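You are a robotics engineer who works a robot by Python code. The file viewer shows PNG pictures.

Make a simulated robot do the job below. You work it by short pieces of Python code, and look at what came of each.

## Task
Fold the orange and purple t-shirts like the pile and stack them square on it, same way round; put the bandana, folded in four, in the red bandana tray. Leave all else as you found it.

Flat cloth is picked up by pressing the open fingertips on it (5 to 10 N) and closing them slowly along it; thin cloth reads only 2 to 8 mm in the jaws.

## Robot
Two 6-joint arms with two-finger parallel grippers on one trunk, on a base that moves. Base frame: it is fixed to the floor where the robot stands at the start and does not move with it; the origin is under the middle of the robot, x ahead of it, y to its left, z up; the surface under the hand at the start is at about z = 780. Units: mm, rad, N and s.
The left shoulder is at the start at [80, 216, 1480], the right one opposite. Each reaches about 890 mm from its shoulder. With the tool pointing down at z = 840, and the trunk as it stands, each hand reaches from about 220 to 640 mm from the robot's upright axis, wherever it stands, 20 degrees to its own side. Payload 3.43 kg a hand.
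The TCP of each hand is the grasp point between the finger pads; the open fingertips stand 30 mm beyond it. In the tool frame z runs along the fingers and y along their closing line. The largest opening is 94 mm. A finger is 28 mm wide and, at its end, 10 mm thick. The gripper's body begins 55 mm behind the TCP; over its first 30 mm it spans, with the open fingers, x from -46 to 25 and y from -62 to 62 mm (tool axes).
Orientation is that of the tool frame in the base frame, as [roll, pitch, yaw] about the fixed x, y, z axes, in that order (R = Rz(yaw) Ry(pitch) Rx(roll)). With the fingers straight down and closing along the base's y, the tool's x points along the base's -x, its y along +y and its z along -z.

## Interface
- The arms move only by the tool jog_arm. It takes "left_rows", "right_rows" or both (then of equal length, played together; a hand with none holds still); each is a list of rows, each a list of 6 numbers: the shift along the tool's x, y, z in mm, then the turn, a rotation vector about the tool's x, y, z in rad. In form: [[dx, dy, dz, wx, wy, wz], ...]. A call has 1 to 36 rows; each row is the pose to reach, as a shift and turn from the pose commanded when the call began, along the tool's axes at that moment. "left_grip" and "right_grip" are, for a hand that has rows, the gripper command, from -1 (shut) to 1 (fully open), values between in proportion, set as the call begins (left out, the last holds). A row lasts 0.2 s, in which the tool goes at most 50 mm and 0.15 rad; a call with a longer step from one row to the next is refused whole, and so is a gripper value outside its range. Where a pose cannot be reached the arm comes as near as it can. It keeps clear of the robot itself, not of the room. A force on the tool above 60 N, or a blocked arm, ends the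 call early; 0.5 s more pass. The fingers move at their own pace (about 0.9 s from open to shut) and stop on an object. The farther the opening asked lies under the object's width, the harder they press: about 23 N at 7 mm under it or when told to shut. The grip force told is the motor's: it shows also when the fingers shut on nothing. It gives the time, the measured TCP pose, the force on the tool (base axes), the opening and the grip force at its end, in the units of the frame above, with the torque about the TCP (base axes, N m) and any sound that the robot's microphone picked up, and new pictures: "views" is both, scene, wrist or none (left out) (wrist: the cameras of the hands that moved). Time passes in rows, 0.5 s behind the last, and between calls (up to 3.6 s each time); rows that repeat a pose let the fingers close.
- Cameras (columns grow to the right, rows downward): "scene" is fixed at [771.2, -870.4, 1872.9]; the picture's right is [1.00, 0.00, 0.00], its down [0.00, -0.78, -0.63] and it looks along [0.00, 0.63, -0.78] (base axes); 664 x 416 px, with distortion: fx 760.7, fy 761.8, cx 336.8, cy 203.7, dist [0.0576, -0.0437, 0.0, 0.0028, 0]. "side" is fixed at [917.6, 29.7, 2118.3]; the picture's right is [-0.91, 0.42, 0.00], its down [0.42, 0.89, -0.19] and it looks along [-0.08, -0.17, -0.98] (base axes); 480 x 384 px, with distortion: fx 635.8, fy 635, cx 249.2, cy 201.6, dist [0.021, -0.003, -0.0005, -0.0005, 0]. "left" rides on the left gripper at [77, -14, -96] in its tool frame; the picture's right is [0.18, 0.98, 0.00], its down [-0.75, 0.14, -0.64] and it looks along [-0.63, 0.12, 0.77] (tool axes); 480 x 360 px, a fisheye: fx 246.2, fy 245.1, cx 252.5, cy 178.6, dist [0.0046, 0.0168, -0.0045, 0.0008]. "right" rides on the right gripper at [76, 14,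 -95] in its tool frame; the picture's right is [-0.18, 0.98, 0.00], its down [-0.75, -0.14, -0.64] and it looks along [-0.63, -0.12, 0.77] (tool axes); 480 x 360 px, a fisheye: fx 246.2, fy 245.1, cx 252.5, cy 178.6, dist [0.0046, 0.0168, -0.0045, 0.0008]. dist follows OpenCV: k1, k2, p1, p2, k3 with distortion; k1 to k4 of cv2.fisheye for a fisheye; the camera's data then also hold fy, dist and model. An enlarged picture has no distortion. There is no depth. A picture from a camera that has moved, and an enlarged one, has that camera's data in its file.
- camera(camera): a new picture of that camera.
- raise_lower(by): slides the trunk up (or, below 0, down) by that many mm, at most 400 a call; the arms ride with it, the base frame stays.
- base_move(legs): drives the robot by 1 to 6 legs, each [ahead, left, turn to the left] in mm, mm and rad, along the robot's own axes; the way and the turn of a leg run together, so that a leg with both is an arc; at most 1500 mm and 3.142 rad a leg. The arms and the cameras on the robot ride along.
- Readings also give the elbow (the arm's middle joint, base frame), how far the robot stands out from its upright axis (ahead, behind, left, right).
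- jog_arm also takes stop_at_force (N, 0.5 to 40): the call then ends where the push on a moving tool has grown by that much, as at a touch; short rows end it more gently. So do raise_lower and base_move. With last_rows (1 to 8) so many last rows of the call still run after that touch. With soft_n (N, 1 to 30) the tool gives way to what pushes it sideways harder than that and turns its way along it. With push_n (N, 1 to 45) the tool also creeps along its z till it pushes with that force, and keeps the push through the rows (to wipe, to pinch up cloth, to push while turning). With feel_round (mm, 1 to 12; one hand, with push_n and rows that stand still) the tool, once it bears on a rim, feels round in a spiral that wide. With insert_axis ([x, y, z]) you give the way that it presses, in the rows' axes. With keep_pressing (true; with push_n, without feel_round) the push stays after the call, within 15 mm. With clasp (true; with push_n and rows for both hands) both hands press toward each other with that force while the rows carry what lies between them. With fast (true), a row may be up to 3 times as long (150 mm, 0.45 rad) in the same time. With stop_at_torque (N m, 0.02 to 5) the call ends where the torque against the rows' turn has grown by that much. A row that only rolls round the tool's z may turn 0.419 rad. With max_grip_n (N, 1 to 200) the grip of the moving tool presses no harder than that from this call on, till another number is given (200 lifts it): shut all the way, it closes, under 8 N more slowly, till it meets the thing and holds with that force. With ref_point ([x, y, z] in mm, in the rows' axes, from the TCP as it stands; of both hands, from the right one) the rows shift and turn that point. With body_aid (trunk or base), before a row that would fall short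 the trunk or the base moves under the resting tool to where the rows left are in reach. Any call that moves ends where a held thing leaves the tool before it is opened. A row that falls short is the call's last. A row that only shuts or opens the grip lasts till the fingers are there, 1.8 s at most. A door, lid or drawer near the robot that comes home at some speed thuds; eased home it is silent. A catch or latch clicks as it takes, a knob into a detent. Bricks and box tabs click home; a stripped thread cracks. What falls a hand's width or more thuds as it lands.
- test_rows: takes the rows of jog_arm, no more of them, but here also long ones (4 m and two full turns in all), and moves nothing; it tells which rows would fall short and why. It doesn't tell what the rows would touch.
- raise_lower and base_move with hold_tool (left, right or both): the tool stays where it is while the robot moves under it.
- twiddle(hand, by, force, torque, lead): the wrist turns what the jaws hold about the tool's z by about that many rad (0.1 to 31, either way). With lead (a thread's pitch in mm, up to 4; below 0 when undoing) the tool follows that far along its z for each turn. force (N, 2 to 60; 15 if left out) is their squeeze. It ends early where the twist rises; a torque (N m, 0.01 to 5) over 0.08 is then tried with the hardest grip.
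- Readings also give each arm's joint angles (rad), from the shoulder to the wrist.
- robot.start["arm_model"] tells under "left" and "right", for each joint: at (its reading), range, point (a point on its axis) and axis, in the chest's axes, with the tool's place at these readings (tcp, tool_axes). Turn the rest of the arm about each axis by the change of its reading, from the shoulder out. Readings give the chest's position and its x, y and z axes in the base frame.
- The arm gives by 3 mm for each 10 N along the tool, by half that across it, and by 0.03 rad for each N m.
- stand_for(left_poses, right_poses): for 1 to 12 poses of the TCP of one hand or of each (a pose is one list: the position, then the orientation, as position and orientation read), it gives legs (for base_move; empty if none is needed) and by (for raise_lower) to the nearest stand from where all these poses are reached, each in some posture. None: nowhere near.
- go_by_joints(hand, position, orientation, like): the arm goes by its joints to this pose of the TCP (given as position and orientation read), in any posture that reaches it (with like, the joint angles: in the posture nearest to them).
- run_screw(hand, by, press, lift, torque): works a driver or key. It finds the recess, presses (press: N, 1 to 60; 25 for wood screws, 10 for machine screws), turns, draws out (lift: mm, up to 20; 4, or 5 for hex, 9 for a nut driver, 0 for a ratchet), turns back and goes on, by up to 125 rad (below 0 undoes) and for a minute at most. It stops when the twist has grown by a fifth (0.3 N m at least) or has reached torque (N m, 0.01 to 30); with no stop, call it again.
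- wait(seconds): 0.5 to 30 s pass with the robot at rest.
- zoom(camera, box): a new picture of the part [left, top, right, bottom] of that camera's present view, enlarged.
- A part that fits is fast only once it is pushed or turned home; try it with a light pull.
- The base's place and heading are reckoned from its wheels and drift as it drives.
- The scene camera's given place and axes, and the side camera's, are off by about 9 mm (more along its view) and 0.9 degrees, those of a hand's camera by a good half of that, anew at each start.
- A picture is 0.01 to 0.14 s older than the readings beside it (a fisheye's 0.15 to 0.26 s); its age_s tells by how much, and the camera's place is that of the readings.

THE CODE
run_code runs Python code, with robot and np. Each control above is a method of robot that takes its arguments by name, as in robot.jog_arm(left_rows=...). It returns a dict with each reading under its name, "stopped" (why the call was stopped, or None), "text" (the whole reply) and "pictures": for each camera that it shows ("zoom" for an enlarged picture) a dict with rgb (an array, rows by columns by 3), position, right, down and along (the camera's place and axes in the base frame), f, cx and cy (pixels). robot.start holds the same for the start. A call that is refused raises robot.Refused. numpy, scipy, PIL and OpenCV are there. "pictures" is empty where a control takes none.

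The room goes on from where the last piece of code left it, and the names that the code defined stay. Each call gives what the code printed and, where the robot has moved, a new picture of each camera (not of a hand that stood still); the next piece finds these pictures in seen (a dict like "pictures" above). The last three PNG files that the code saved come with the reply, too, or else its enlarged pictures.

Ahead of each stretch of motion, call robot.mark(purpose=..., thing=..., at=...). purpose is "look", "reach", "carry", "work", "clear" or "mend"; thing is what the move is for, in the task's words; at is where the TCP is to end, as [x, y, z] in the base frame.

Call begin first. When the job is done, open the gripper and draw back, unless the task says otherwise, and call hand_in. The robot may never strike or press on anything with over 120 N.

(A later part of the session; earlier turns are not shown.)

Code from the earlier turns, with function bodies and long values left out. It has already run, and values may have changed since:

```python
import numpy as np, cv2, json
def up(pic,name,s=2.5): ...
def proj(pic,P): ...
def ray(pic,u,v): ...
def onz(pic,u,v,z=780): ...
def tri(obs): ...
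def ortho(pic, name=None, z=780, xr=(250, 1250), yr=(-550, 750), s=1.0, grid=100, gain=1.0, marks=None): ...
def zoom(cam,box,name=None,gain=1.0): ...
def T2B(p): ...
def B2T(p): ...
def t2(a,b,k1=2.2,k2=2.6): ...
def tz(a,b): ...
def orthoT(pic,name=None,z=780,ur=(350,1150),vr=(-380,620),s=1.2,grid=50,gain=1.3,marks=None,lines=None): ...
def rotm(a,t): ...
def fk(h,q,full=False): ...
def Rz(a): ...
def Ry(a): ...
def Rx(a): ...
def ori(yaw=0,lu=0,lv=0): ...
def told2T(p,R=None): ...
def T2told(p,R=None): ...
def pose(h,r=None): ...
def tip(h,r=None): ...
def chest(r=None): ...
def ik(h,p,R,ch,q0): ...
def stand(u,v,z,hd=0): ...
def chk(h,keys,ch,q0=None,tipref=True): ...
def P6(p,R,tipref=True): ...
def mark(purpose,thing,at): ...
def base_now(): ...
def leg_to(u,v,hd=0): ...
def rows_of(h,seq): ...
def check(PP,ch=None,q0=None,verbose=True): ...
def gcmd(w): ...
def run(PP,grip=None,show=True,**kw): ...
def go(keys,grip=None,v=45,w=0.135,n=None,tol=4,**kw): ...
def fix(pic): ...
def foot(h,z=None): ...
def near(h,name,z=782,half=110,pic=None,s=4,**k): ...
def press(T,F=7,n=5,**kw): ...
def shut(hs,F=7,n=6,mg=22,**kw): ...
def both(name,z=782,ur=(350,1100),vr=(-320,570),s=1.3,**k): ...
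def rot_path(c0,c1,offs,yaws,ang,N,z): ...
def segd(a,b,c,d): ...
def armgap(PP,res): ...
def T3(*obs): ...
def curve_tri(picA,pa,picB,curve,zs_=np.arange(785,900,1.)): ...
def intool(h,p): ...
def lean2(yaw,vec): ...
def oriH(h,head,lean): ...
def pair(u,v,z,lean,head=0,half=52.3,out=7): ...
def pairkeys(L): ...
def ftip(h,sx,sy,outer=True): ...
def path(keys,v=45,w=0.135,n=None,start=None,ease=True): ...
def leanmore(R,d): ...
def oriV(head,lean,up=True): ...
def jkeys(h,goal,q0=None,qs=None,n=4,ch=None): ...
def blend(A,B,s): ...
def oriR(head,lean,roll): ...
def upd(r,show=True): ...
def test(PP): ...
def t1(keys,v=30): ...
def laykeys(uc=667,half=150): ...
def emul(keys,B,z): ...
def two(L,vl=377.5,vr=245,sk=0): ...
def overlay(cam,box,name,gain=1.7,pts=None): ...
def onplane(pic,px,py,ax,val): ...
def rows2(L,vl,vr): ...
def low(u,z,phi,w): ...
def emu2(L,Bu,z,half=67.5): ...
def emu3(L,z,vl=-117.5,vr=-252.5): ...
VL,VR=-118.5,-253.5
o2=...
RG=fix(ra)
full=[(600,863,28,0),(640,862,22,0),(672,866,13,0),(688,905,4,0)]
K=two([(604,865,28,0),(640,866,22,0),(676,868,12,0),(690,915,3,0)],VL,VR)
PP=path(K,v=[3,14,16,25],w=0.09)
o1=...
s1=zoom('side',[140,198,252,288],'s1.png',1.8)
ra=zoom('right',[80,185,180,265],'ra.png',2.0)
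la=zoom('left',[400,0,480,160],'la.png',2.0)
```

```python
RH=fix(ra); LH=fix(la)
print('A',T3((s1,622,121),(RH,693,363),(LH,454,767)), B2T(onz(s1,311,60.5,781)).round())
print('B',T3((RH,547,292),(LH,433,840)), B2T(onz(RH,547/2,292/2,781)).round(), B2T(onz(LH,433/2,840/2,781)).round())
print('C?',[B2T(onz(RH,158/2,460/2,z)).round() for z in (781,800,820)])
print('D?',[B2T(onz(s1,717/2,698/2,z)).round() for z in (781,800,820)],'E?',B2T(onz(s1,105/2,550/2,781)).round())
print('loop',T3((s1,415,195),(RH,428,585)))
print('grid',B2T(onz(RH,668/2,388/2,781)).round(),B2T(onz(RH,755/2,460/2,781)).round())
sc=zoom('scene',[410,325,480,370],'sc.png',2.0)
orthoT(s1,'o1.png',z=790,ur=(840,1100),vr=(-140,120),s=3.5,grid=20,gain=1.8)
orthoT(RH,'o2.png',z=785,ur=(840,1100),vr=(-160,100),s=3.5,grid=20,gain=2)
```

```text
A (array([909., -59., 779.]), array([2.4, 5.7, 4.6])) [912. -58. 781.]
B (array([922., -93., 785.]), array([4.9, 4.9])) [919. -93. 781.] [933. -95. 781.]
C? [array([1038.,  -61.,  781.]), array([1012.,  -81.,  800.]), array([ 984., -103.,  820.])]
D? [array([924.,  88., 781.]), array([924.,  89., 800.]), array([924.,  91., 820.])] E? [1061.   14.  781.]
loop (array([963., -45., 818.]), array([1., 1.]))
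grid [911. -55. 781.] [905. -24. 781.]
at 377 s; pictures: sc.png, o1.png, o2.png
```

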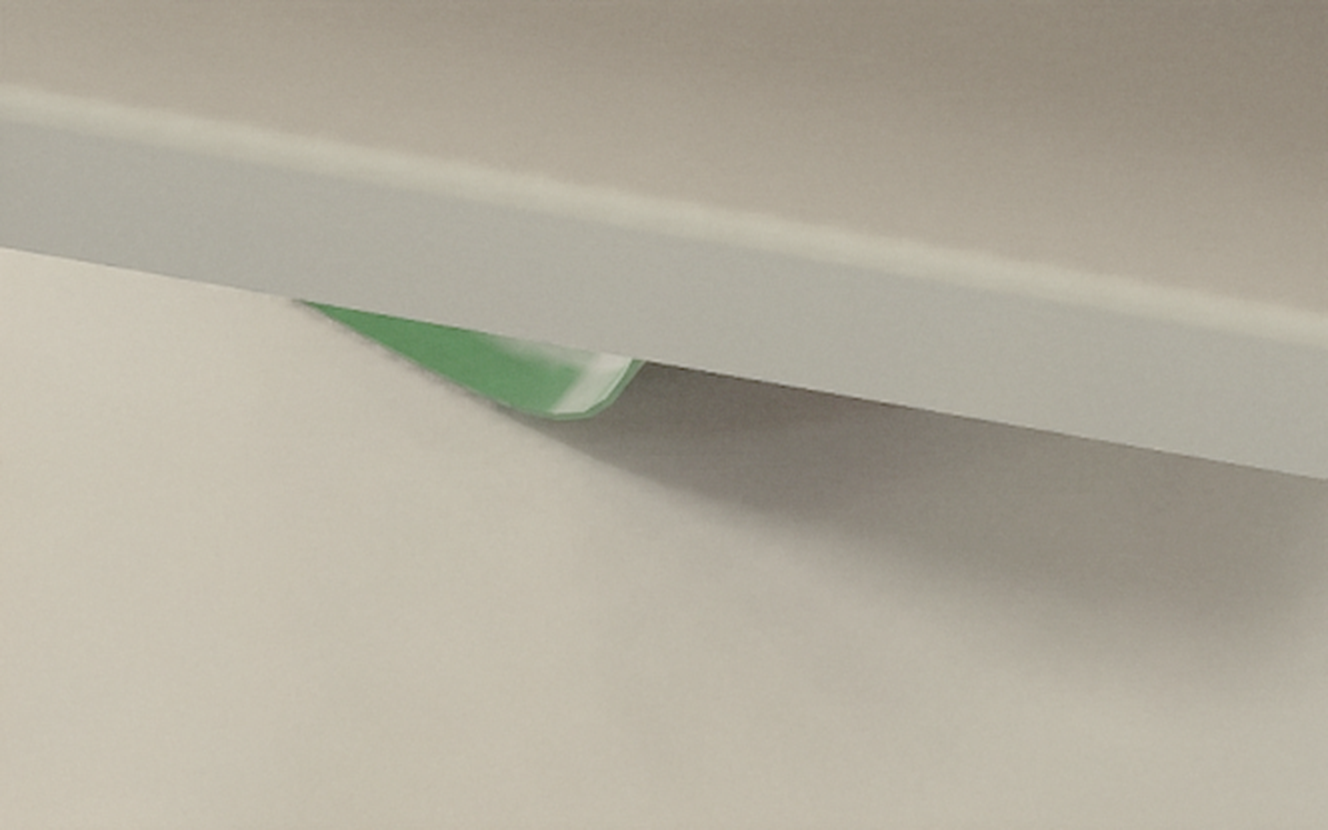

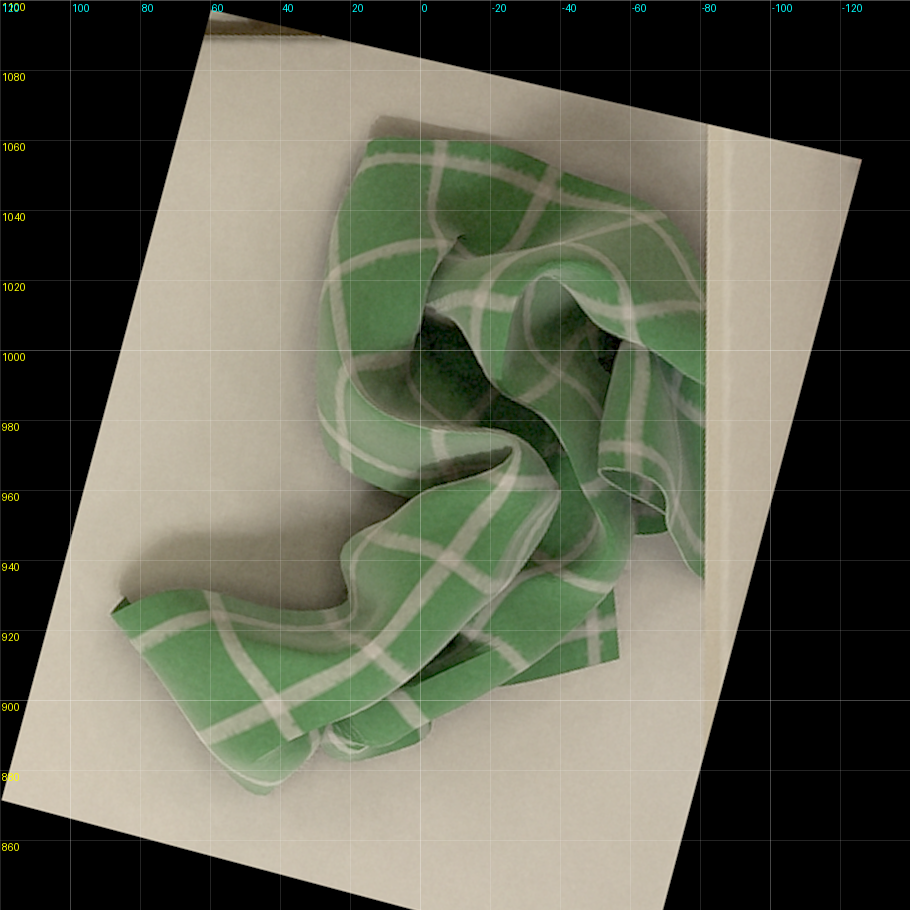

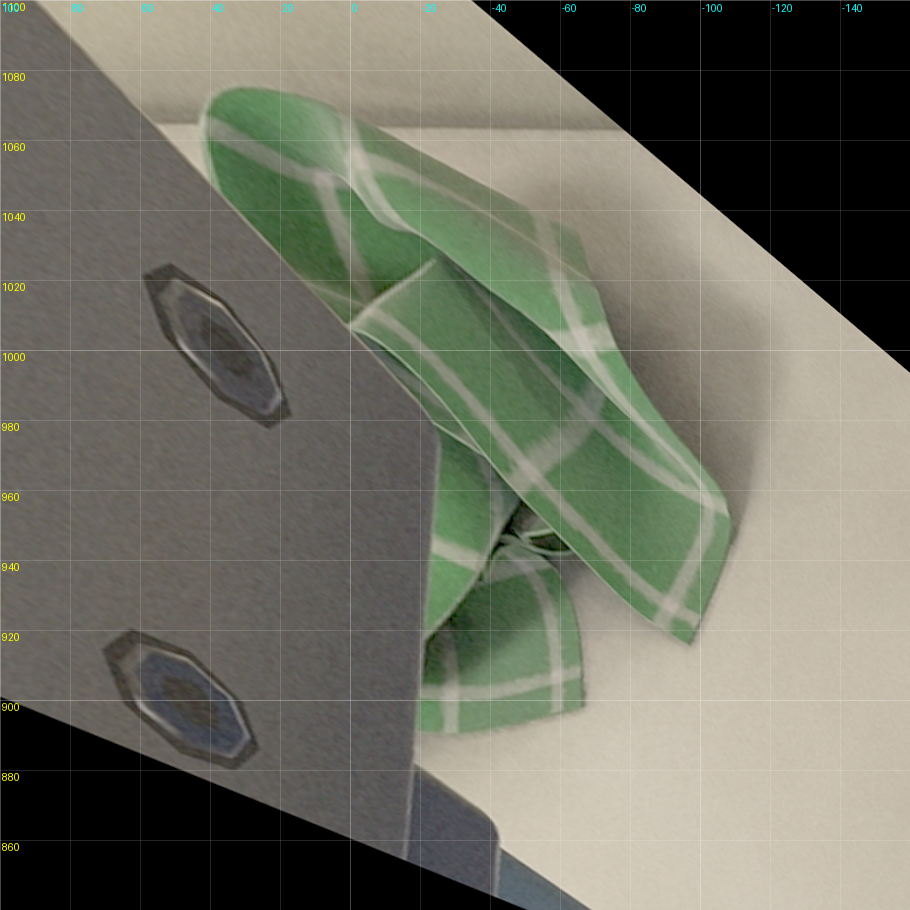

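```python
for yaw in (20,0):
  K={'right':[([760,20,914],ori(90,0,-3)),([820,-50,880],ori(50,-15,0)),([895,-85,825],ori(yaw,-20,0)),([934,-94,783],ori(yaw,-12,0))]}
  for z in (1280,1310):
    ch=stand(200,110,z)
    PP=path(K,start={'right':(np.array([760,42,914.]),ori(90,3,-3))})
    bad,res=check(PP,ch); print(yaw,z,'wrist',res['right'][1][-1].round(),'elbow',res['right'][2][-1].round())
```

```text
right rows 13 max err 40.7 at 0 elbow zmin 965 qmin [-0.22  0.42  0.73 -0.03 -2.01 -1.31] qmax [-0.02  0.81  1.79  0.06 -1.33 -0.31]
20 1280 wrist [ 885.  -94. 1013.] elbow [ 569. -100. 1058.]
right rows 13 max err 24.2 at 0 elbow zmin 993 qmin [-0.22  0.41  0.55 -0.03 -2.01 -1.31] qmax [-0.02  0.86  1.73  0.06 -1.2  -0.31]
20 1310 wrist [ 885.  -94. 1013.] elbow [ 578. -100. 1101.]
right rows 16 max err 40.8 at 0 elbow zmin 966 qmin [-0.22  0.43  0.73 -0.03 -2.01 -1.31] qmax [-0.02  0.81  1.79  0.06 -1.33  0.04]
0 1280 wrist [ 885.  -94. 1013.] elbow [ 569. -100. 1058.]
right rows 16 max err 24.4 at 0 elbow zmin 993 qmin [-0.23  0.42  0.55 -0.03 -2.01 -1.31] qmax [-0.02  0.86  1.73  0.06 -1.2   0.04]
0 1310 wrist [ 885.  -94. 1013.] elbow [ 578. -100. 1101.]
at 377 s; pictures: none, as the robot has not moved
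```

```python
mark('reach','bandana',[770,40,914])
b=base_now()
l1=leg_to(140,110,0)
r=upd(robot.base_move(legs=[l1,[70,0,0]]))
print(base_now())
r=upd(robot.raise_lower(by=1355-chest()[0][2],hold_tool='both'))
print(base_now(),chest()[0])
overlay('side',[200,180,400,384],'ov1.png')
o1=zoom('side',[290,20,450,180],'o1.png',1.7); o2=zoom('scene',[40,220,300,416],'o2.png',1.7)
```

```text
NOTE ['stops so far: 1']
t=380.8 stop=None
 left tip [776.8 160.3 914.2] z-axis [-0.06 -0.05 -1.  ] y-axis [ 1.   -0.03 -0.06] F [ 0.2 -0.6 -0.1] w 33.8 gf 0.0
 right tip [773.2  25.6 913.7] z-axis [-0.06  0.05 -1.  ] y-axis [-1.    0.03  0.06] F [ 1.4 -1.   0.5] w 33.8 gf 0.1
[214.60734362 107.99747437  -0.98726856]
NOTE ['right hand out of reach, approached as far as the arm can: row 1', 'stops so far: 1']
t=383.3 stop=None
 left tip [776.6 160.7 915. ] z-axis [-0.06 -0.05 -1.  ] y-axis [ 1.   -0.03 -0.06] F [ 0.3 -0.2 -0.2] w 33.8 gf 0.2
 right tip [772.8  25.7 915.1] z-axis [-0.05  0.05 -1.  ] y-axis [-1.    0.03  0.06] F [ 0.4  1.  -0.7] w 33.8 gf 0.0
[214.41056661 107.96171393  -0.98726856] [ 215.27818292  108.22102442 1374.7       ]
at 384 s; pictures: scene, right, left, side, ov1.png, o1.png, o2.png
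```

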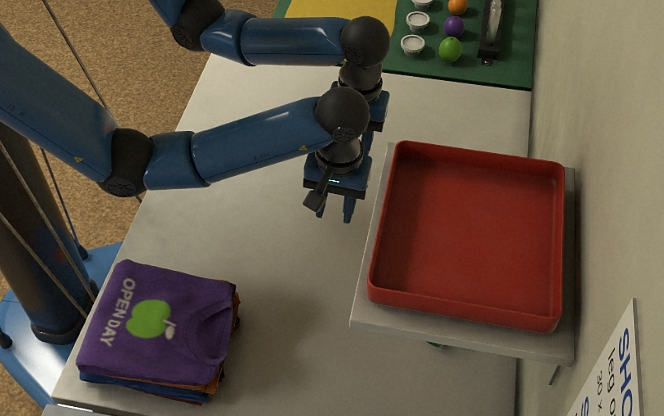

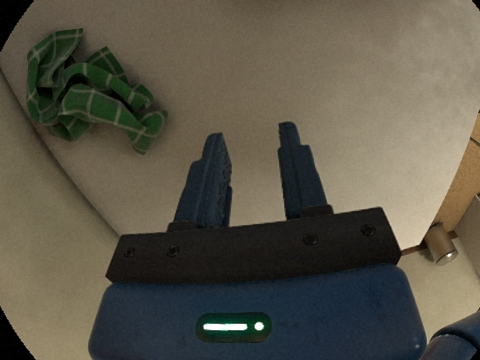

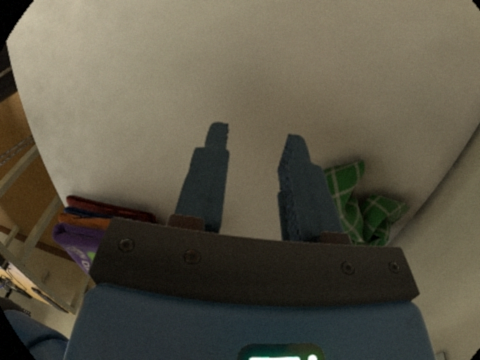

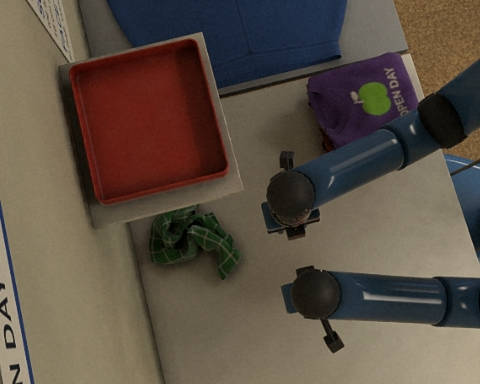

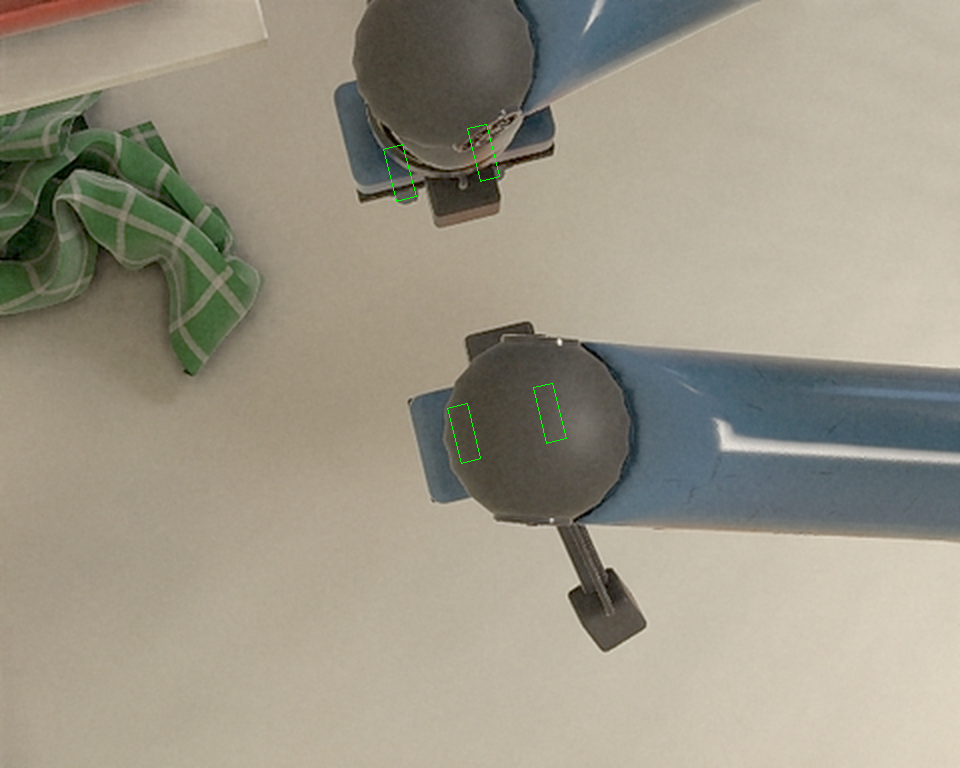

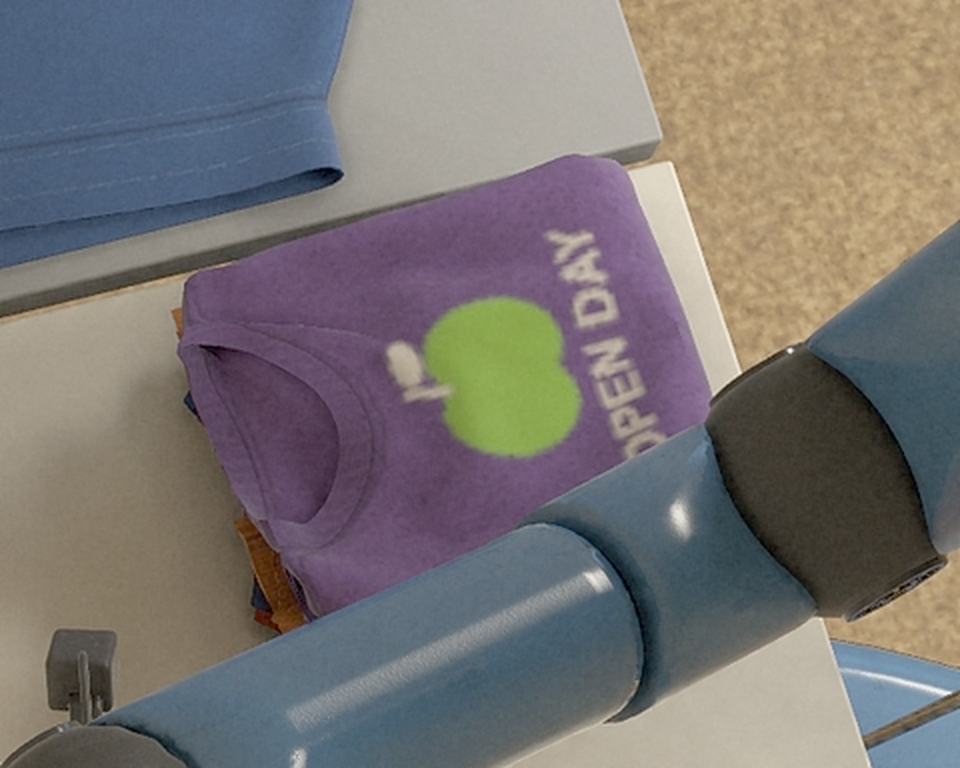

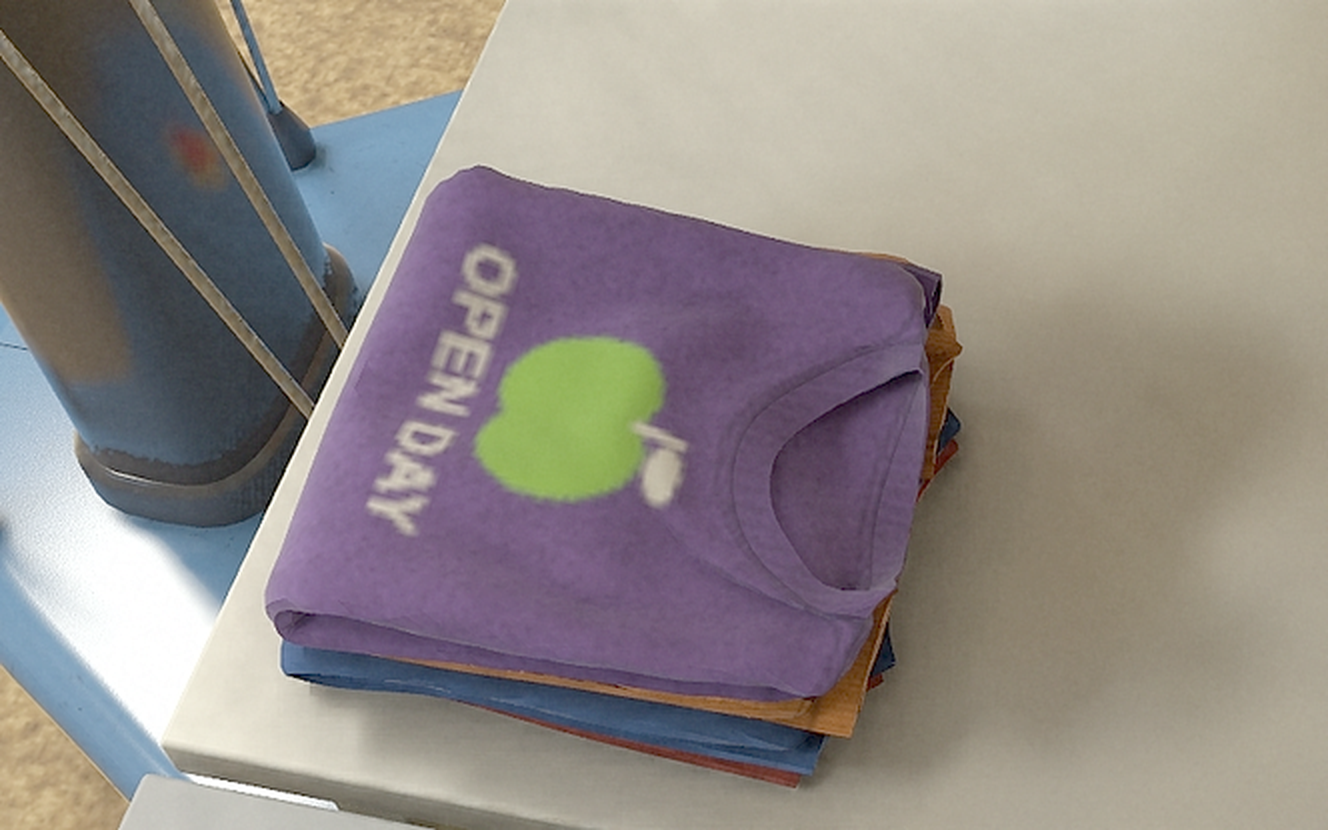

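```python
ra=zoom('right',[20,15,175,165],'ra.png',2.0); RI=fix(ra)
rb=zoom('right',[25,20,125,100],'rb.png',2.0); RJ=fix(rb)
la=zoom('left',[315,150,415,250],'la.png',2.0); LI=fix(la)
```

```text
at 384 s; pictures: ra.png, rb.png, la.png
```

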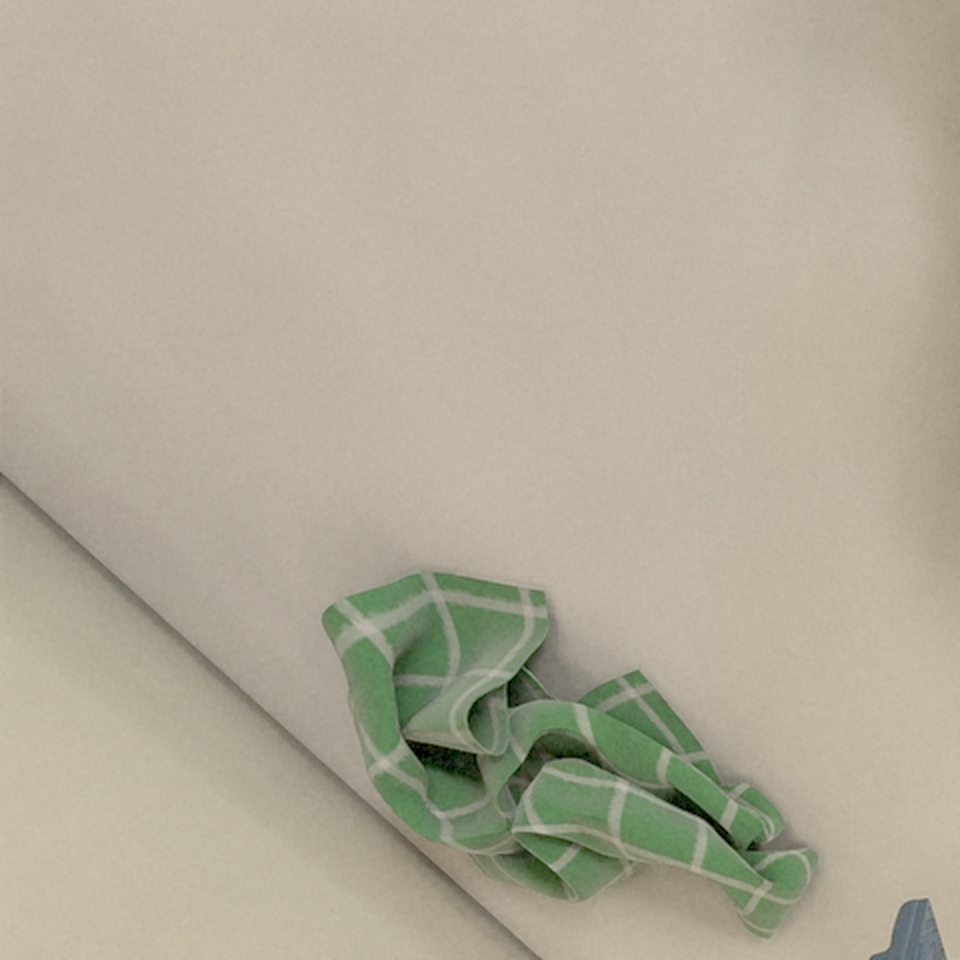

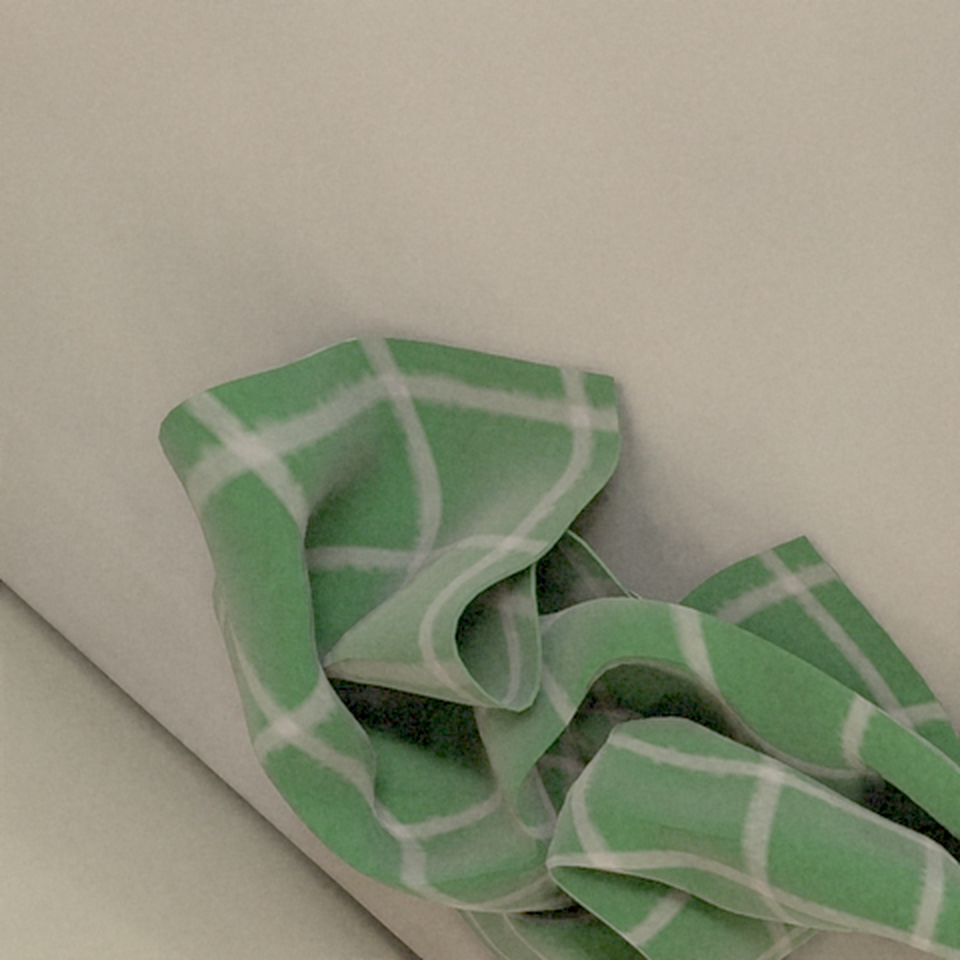

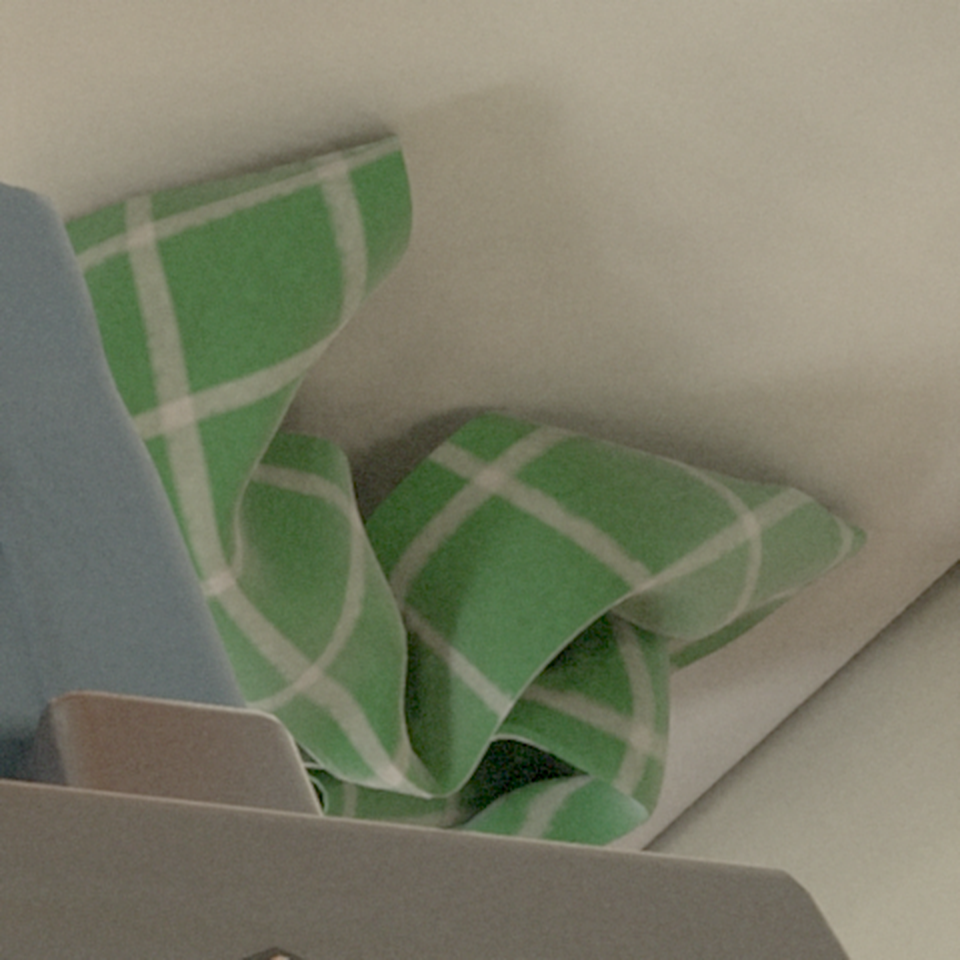

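```python
print('A',B2T(onz(RJ,805/2,536/2,781)).round(1),'B',B2T(onz(RJ,614/2,376/2,781)).round(1),'edge1',B2T(onz(RJ,372/2,338/2,781)).round(1))
print('B tri',T3((RJ,614,376),(RH,547,292),(LH,433,840)))
print('x1',T3((RJ,580,412),(RH,515,315)),'x2',T3((RJ,392,385),(RH,352,303)),'x3',T3((RJ,510,545),(RH,455,448)),'x4',T3((RJ,425,557),(RH,348,422)))
print('loop bottom',B2T(onz(RJ,572/2,532/2,785)).round())
K={'right':[([815,-45,880],ori(55,-14,0)),([915,-88,812],ori(20,-22,0))]}
PP=path(K); bad,res=check(PP); print(res['right'][1].round(),res['right'][2][-1].round()); test(PP)
for ln in (-16,-20,-24):
    print(ln,emul({'right':[([915,-88,812],ori(20,-22,0)),([940,-95,778],ori(20,ln,0))]},base_now()[:2],chest()[0][2])[:200])
```

```text
A [904.6 -52.3 781. ] B [922.1 -83.2 781. ] edge1 [961.1 -97.3 781. ]
B tri (array([924., -89., 781.]), array([6. , 4.1, 7.5]))
x1 (array([938., -81., 774.]), array([0.3, 0.3])) x2 (array([971., -92., 772.]), array([0.2, 0.2])) x3 (array([954., -64., 796.]), array([0.2, 0.2])) x4 (array([983., -66., 784.]), array([0.7, 0.7]))
loop bottom [948. -63. 785.]
right rows 11 max err 0.0 at 8 elbow zmin 1046 qmin [-0.24  0.34  0.97 -0.03 -1.95 -1.23] qmax [-0.05  0.55  1.58  0.05 -1.13 -0.31]
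[[ 777.    5. 1148.]
 [ 766.   -6. 1143.]
 [ 759.  -17. 1135.]
 [ 755.  -27. 1126.]
 [ 756.  -38. 1115.]
 [ 760.  -50. 1103.]
 [ 769.  -60. 1090.]
 [ 781.  -69. 1074.]
 [ 797.  -76. 1058.]
 [ 815.  -84. 1040.]
 [ 827.  -88. 1030.]] [ 512. -100. 1084.]
TEST: every row is in reach
-16 right hand would fall short: row 2 (row 2: the arm is stretched; short by 6.0 mm and 0.017 rad; the last pose is in reach with the trunk moved by -150.0 mm; with body_aid the robot looks for a place f
-20 every row is in reach
-24 every row is in reach
at 384 s; pictures: scene, side
```

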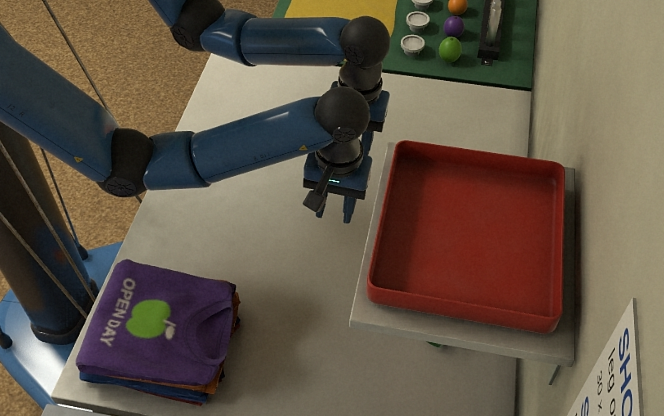

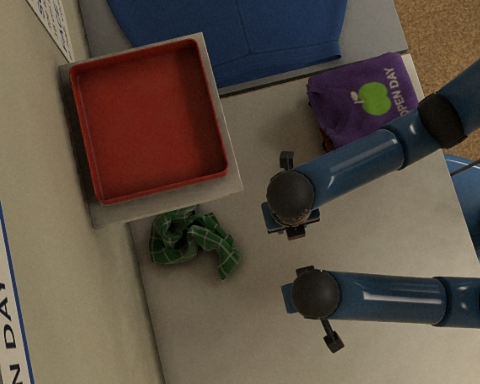

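```python
K={'right':[([810,-25,900],ori(45,-14,2)),([888,-68,878],oriR(-20,24,0))],
   'left':[([740,215,950],ori(-90,-10,3)),([700,270,985],ori(-90,-22,3))]}
PP=path(K,v=30,w=0.13); bad,res=check(PP); print(res['right'][1].round()[::2]); 
print(emul({'right':[([925,-80,810],oriR(-20,20,0)),([953,-89,780],oriR(-20,17,0))]},base_now()[:2],chest()[0][2]-60))
if test(PP) and bad<2:
    mark('reach','bandana',[888,-68,818])
    r=run(PP,grip={'right':29,'left':30})
    r=upd(robot.raise_lower(by=-60))
    ra=zoom('right',[130,0,370,200],'ra.png',1.8); RK=fix(ra)
    overlay('side',[180,140,330,290],'ov1.png')
```

```text
right rows 16 max err 0.0 at 14 elbow zmin 1047 qmin [-0.25  0.35  1.32 -0.2  -1.96 -1.22] qmax [-0.16  0.46  1.59  0.06 -1.4   0.49]
left rows 16 max err 0.0 at 6 elbow zmin 1015 qmin [-0.28  0.06  1.49 -0.   -1.99 -1.44] qmax [-0.12  0.47  2.26  0.06 -1.93 -1.28]
min wrist dist 168, tcp dist 148
[[ 780.    9. 1148.]
 [ 764.   -2. 1143.]
 [ 754.   -9. 1136.]
 [ 753.  -19. 1127.]
 [ 758.  -27. 1118.]
 [ 765.  -32. 1109.]
 [ 777.  -34. 1101.]
 [ 793.  -35. 1095.]]
every row is in reach
TEST: every row is in reach
NOTE ["left joints allow a turn about the tool's z of: [1.571, -4.363]", "right joints allow a turn about the tool's z of: [2.443, -3.491]", 'stops so far: 1']
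t=387.2 stop=None
 left tip [699.7 270.3 984.4] z-axis [ 0.38 -0.05 -0.93] y-axis [0.93 0.01 0.38] F [0.6 0.3 0.8] w 29.9 gf 0.1
 right tip [888.3 -68.  877. ] z-axis [ 0.38 -0.15 -0.91] y-axis [ 0.35  0.94 -0.01] F [0.4 0.2 1.8] w 29.2 gf 0.1
NOTE ['stops so far: 1']
t=388.5 stop=None
 left tip [699.7 270.1 924.9] z-axis [ 0.38 -0.05 -0.93] y-axis [0.93 0.01 0.38] F [0.7 0.9 0. ] w 29.9 gf 0.2
 right tip [888.2 -68.  817.6] z-axis [ 0.38 -0.14 -0.91] y-axis [ 0.34  0.94 -0.01] F [1.  0.4 1.3] w 29.2 gf 0.2
at 389 s; pictures: scene, right, left, side, ra.png, ov1.png
```

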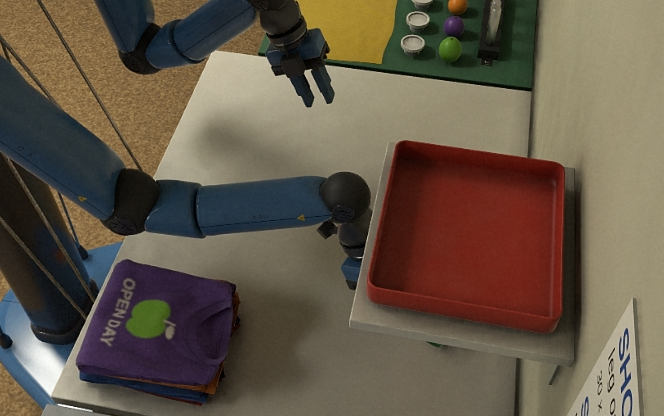

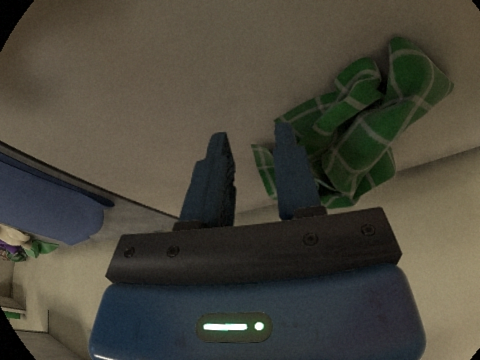

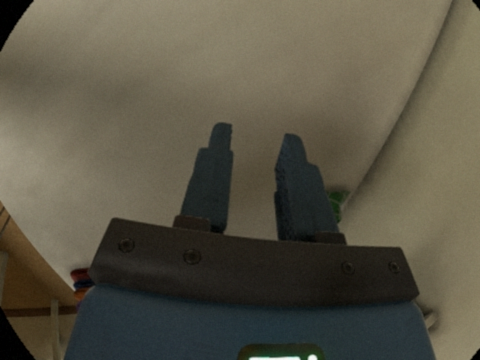

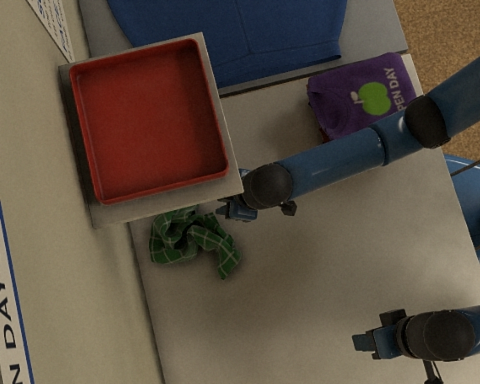

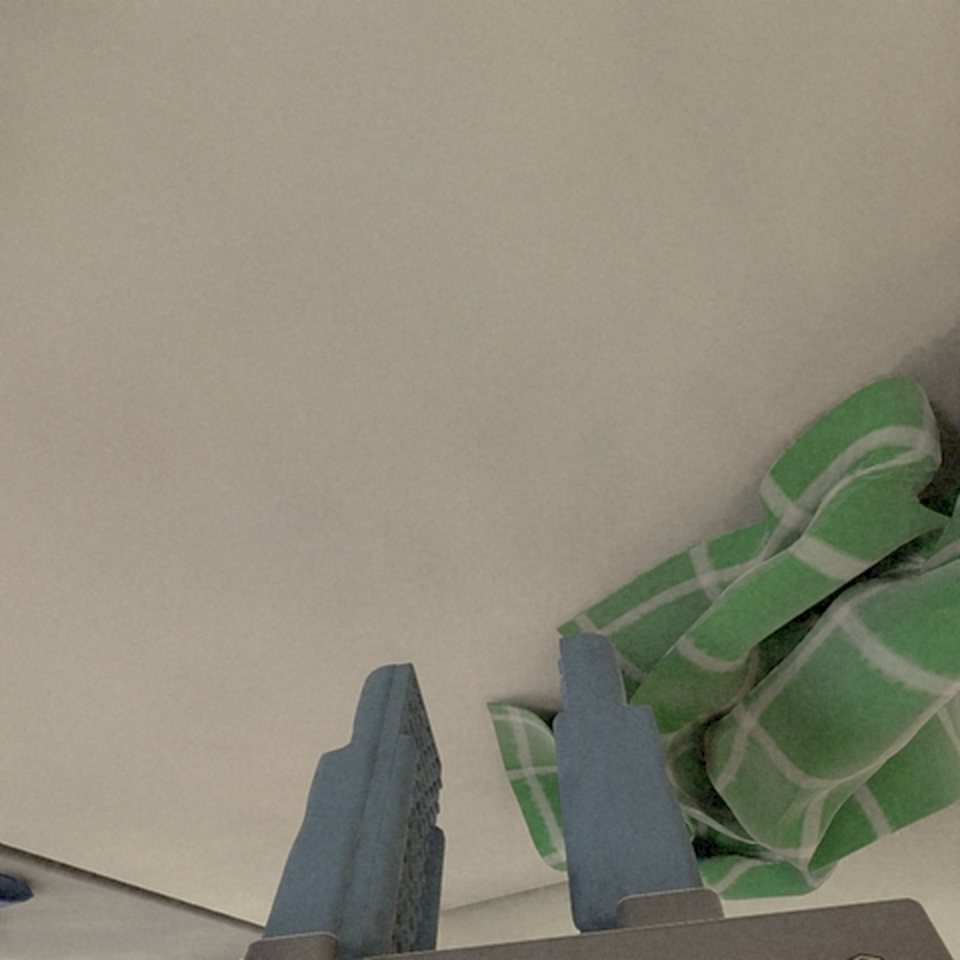

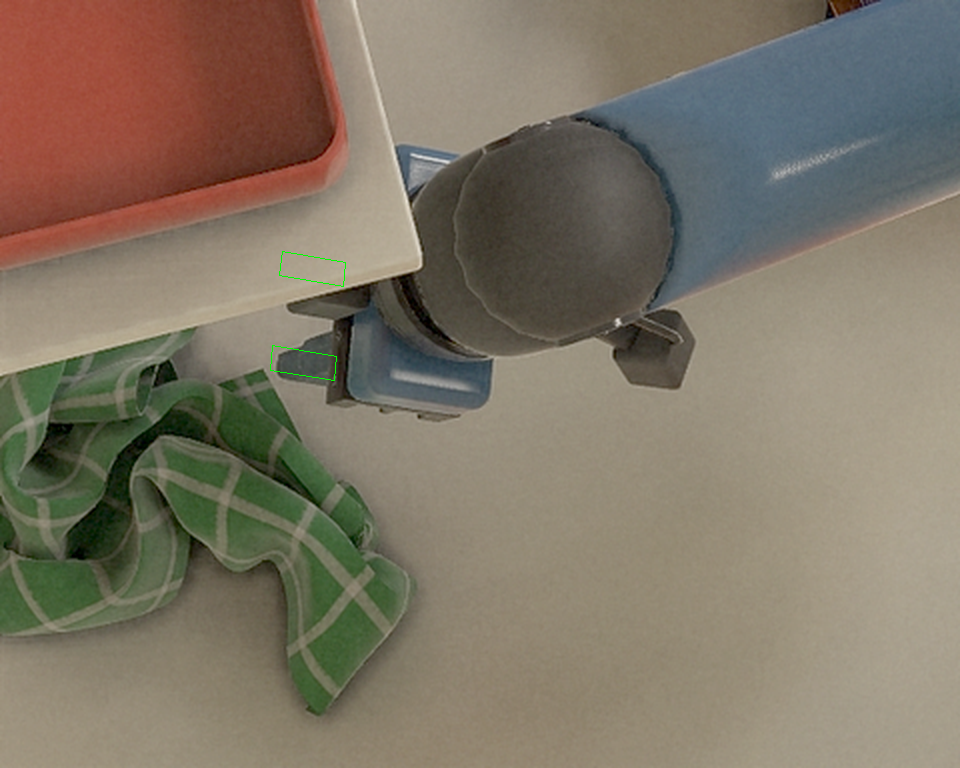

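```python
print('A',B2T(onz(RK,557/2,630/2,781)).round(1),'B',B2T(onz(RK,488/2,703/2,781)).round(1),'edge1',B2T(onz(RK,510/2,775/2,781)).round(1))
print('B',T3((RK,488,703),(RJ,614,376)),'A',T3((RK,557,630),(RJ,805,536)))
ov=overlay('right',[215,100,335,220],'ov2.png',gain=2)
```

```text
A [918.7 -63.7 781. ] B [936.5 -94.2 781. ] edge1 [ 978.4 -109.7  781. ]
B (array([910., -81., 801.]), array([0.4, 0.4])) A (array([891., -53., 806.]), array([0.4, 0.4]))
at 389 s; pictures: ov2.png
```

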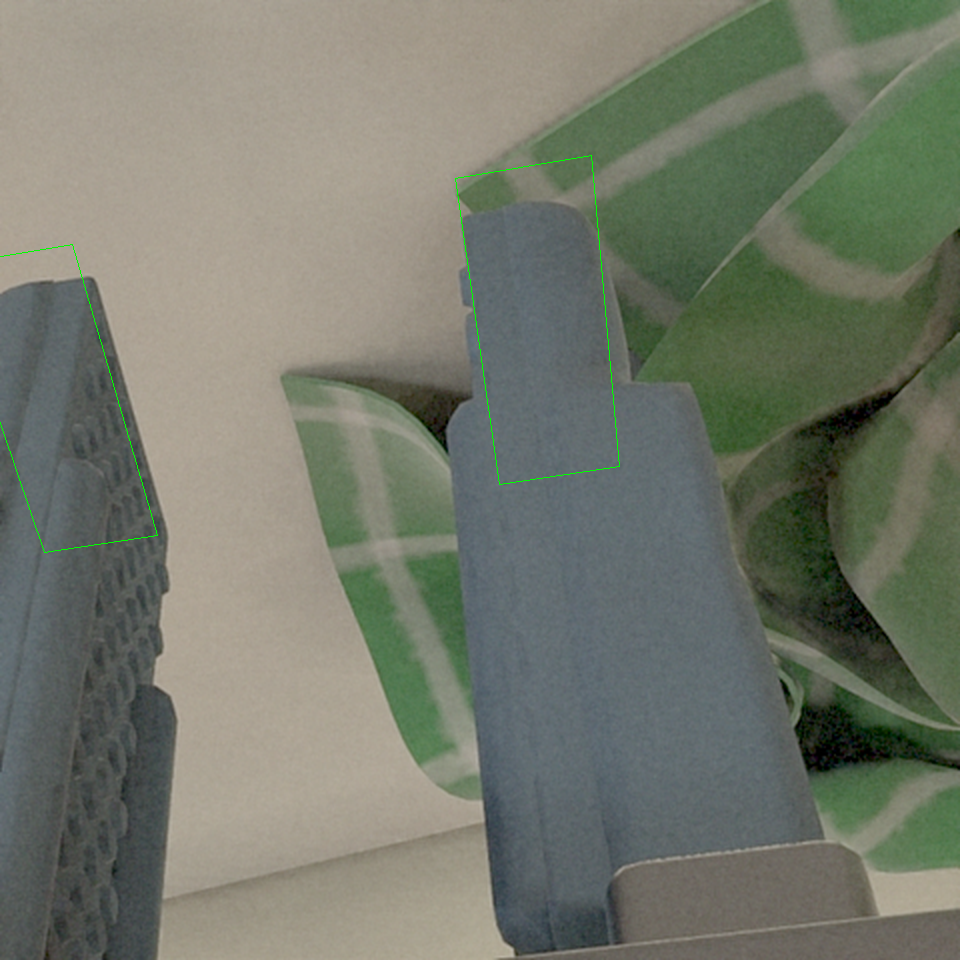

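```python
K={'right':[([938,-83,814],oriR(-20,19,0)),([951.7,-87.6,791],oriR(-20,17,0))]}
PP=path(K,v=[24,14]); check(PP)
if test(PP):
    mark('reach','bandana',[954,-88,783])
    r=run(PP)
    r=press({'right':tip('right')+6*pose('right')[1][:,2]},F=6,n=4)
    ra=zoom('right',[190,80,350,240],'ra.png',2.0)
```

```text
right rows 6 max err 0.0 at 0 elbow zmin 1015 qmin [-0.14  0.5   0.66 -0.19 -1.39  0.45] qmax [-0.09  0.8   1.24 -0.13 -1.19  0.48]
TEST: every row is in reach
NOTE ["right joints allow a turn about the tool's z of: [2.443, -3.316]", 'stops so far: 1']
t=390.2 stop=None
 left tip [699.4 270.2 924.5] z-axis [ 0.38 -0.05 -0.93] y-axis [0.93 0.01 0.38] F [ 0.7  0.9 -0.1] w 29.9 gf 0.1
 right tip [950.8 -87.4 790.9] z-axis [ 0.28 -0.09 -0.96] y-axis [0.34 0.94 0.01] F [2.6 0.6 2.4] w 29.2 gf 0.0
NOTE ["right joints allow a turn about the tool's z of: [2.443, -3.316]", 'stops so far: 1']
t=391.3 stop=None
 left tip [699.  270.3 924.7] z-axis [ 0.38 -0.05 -0.93] y-axis [0.93 0.01 0.38] F [1.  1.2 0.1] w 29.9 gf 0.0
 right tip [953.1 -88.  784.2] z-axis [ 0.28 -0.09 -0.96] y-axis [0.34 0.94 0.01] F [-0.1 -0.3  4.6] w 29.2 gf 0.1
at 392 s; pictures: scene, right, side, ra.png
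```

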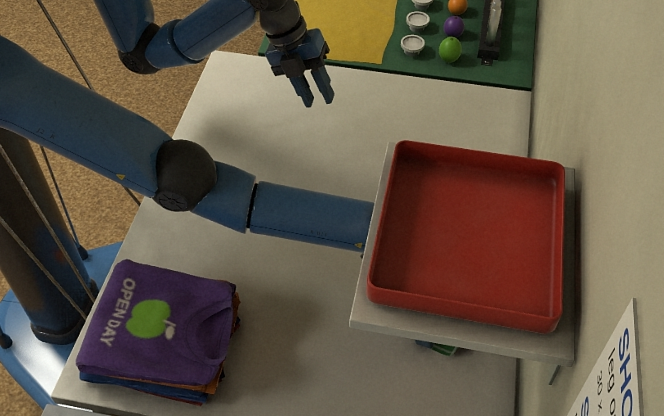

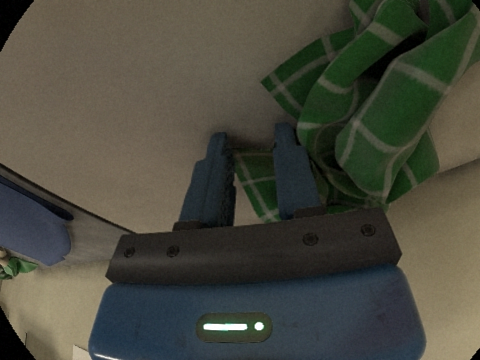

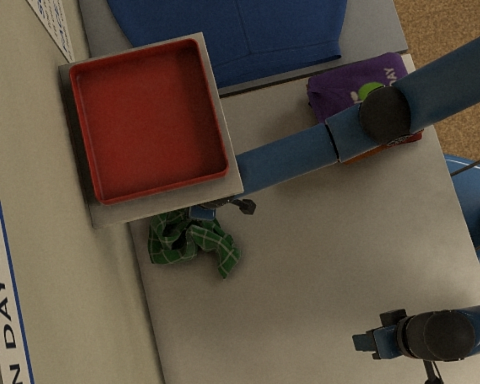

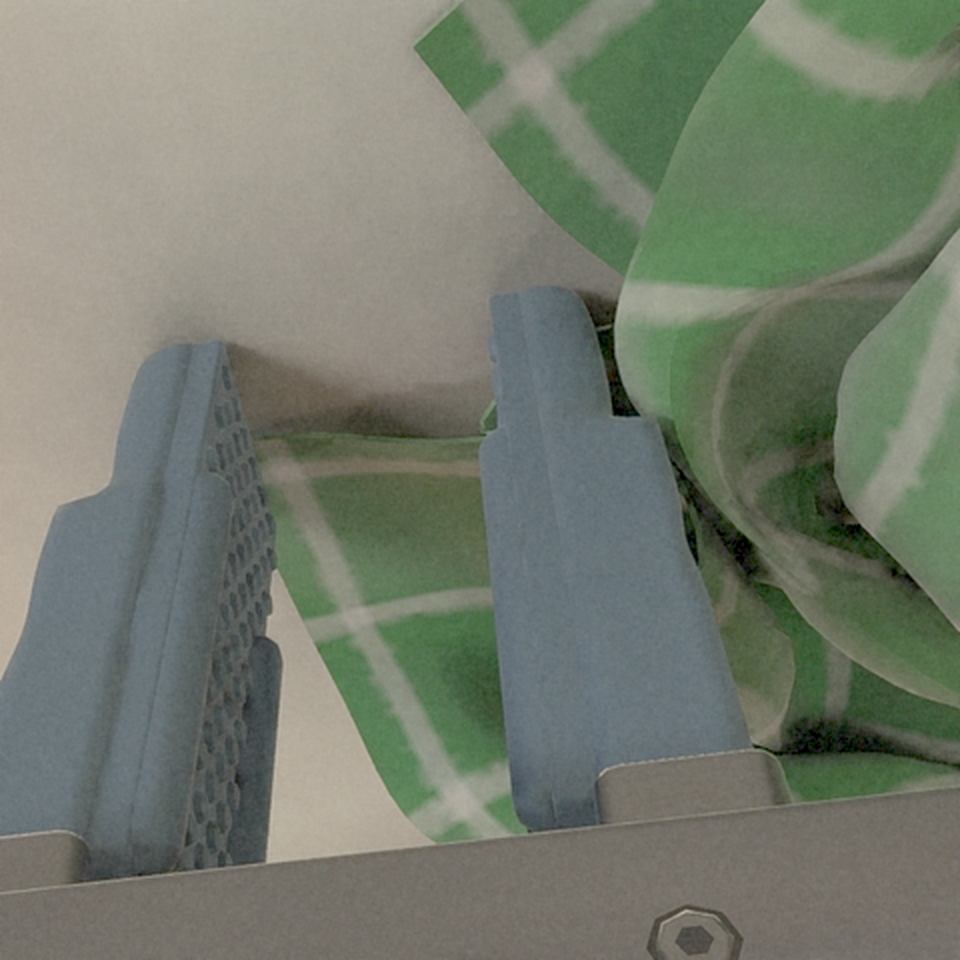

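```python
RL=fix(ra)
near('right','n.png',z=783,half=50,pic=ra,s=9,gain=2)
print('A',B2T(onz(RL,415/2,47/2,781)).round(1),'B',B2T(onz(RL,250/2,437/2,782)).round(1),'edge at inner',[B2T(onz(RL,480/2,437/2,z)).round(1) for z in (782,788)], 'x2',B2T(onz(RL,355/2,618/2,783)).round(1))
print('near corners as seen',B2T(onz(RL,220/2,343/2,780.5)).round(1),B2T(onz(RL,492/2,296/2,780.5)).round(1))
rb=zoom('right',[250,110,310,170],'rb.png',2.4)
```

```text
A [918.9 -63.3 781. ] B [ 952.1 -102.7  782. ] edge at inner [array([966.9, -80.7, 782. ]), array([960.2, -78.1, 788. ])] x2 [ 990.8 -111.6  783. ]
near corners as seen [939.1 -97.7 780.5] [949.  -70.4 780.5]
at 392 s; pictures: n.png, rb.png
```

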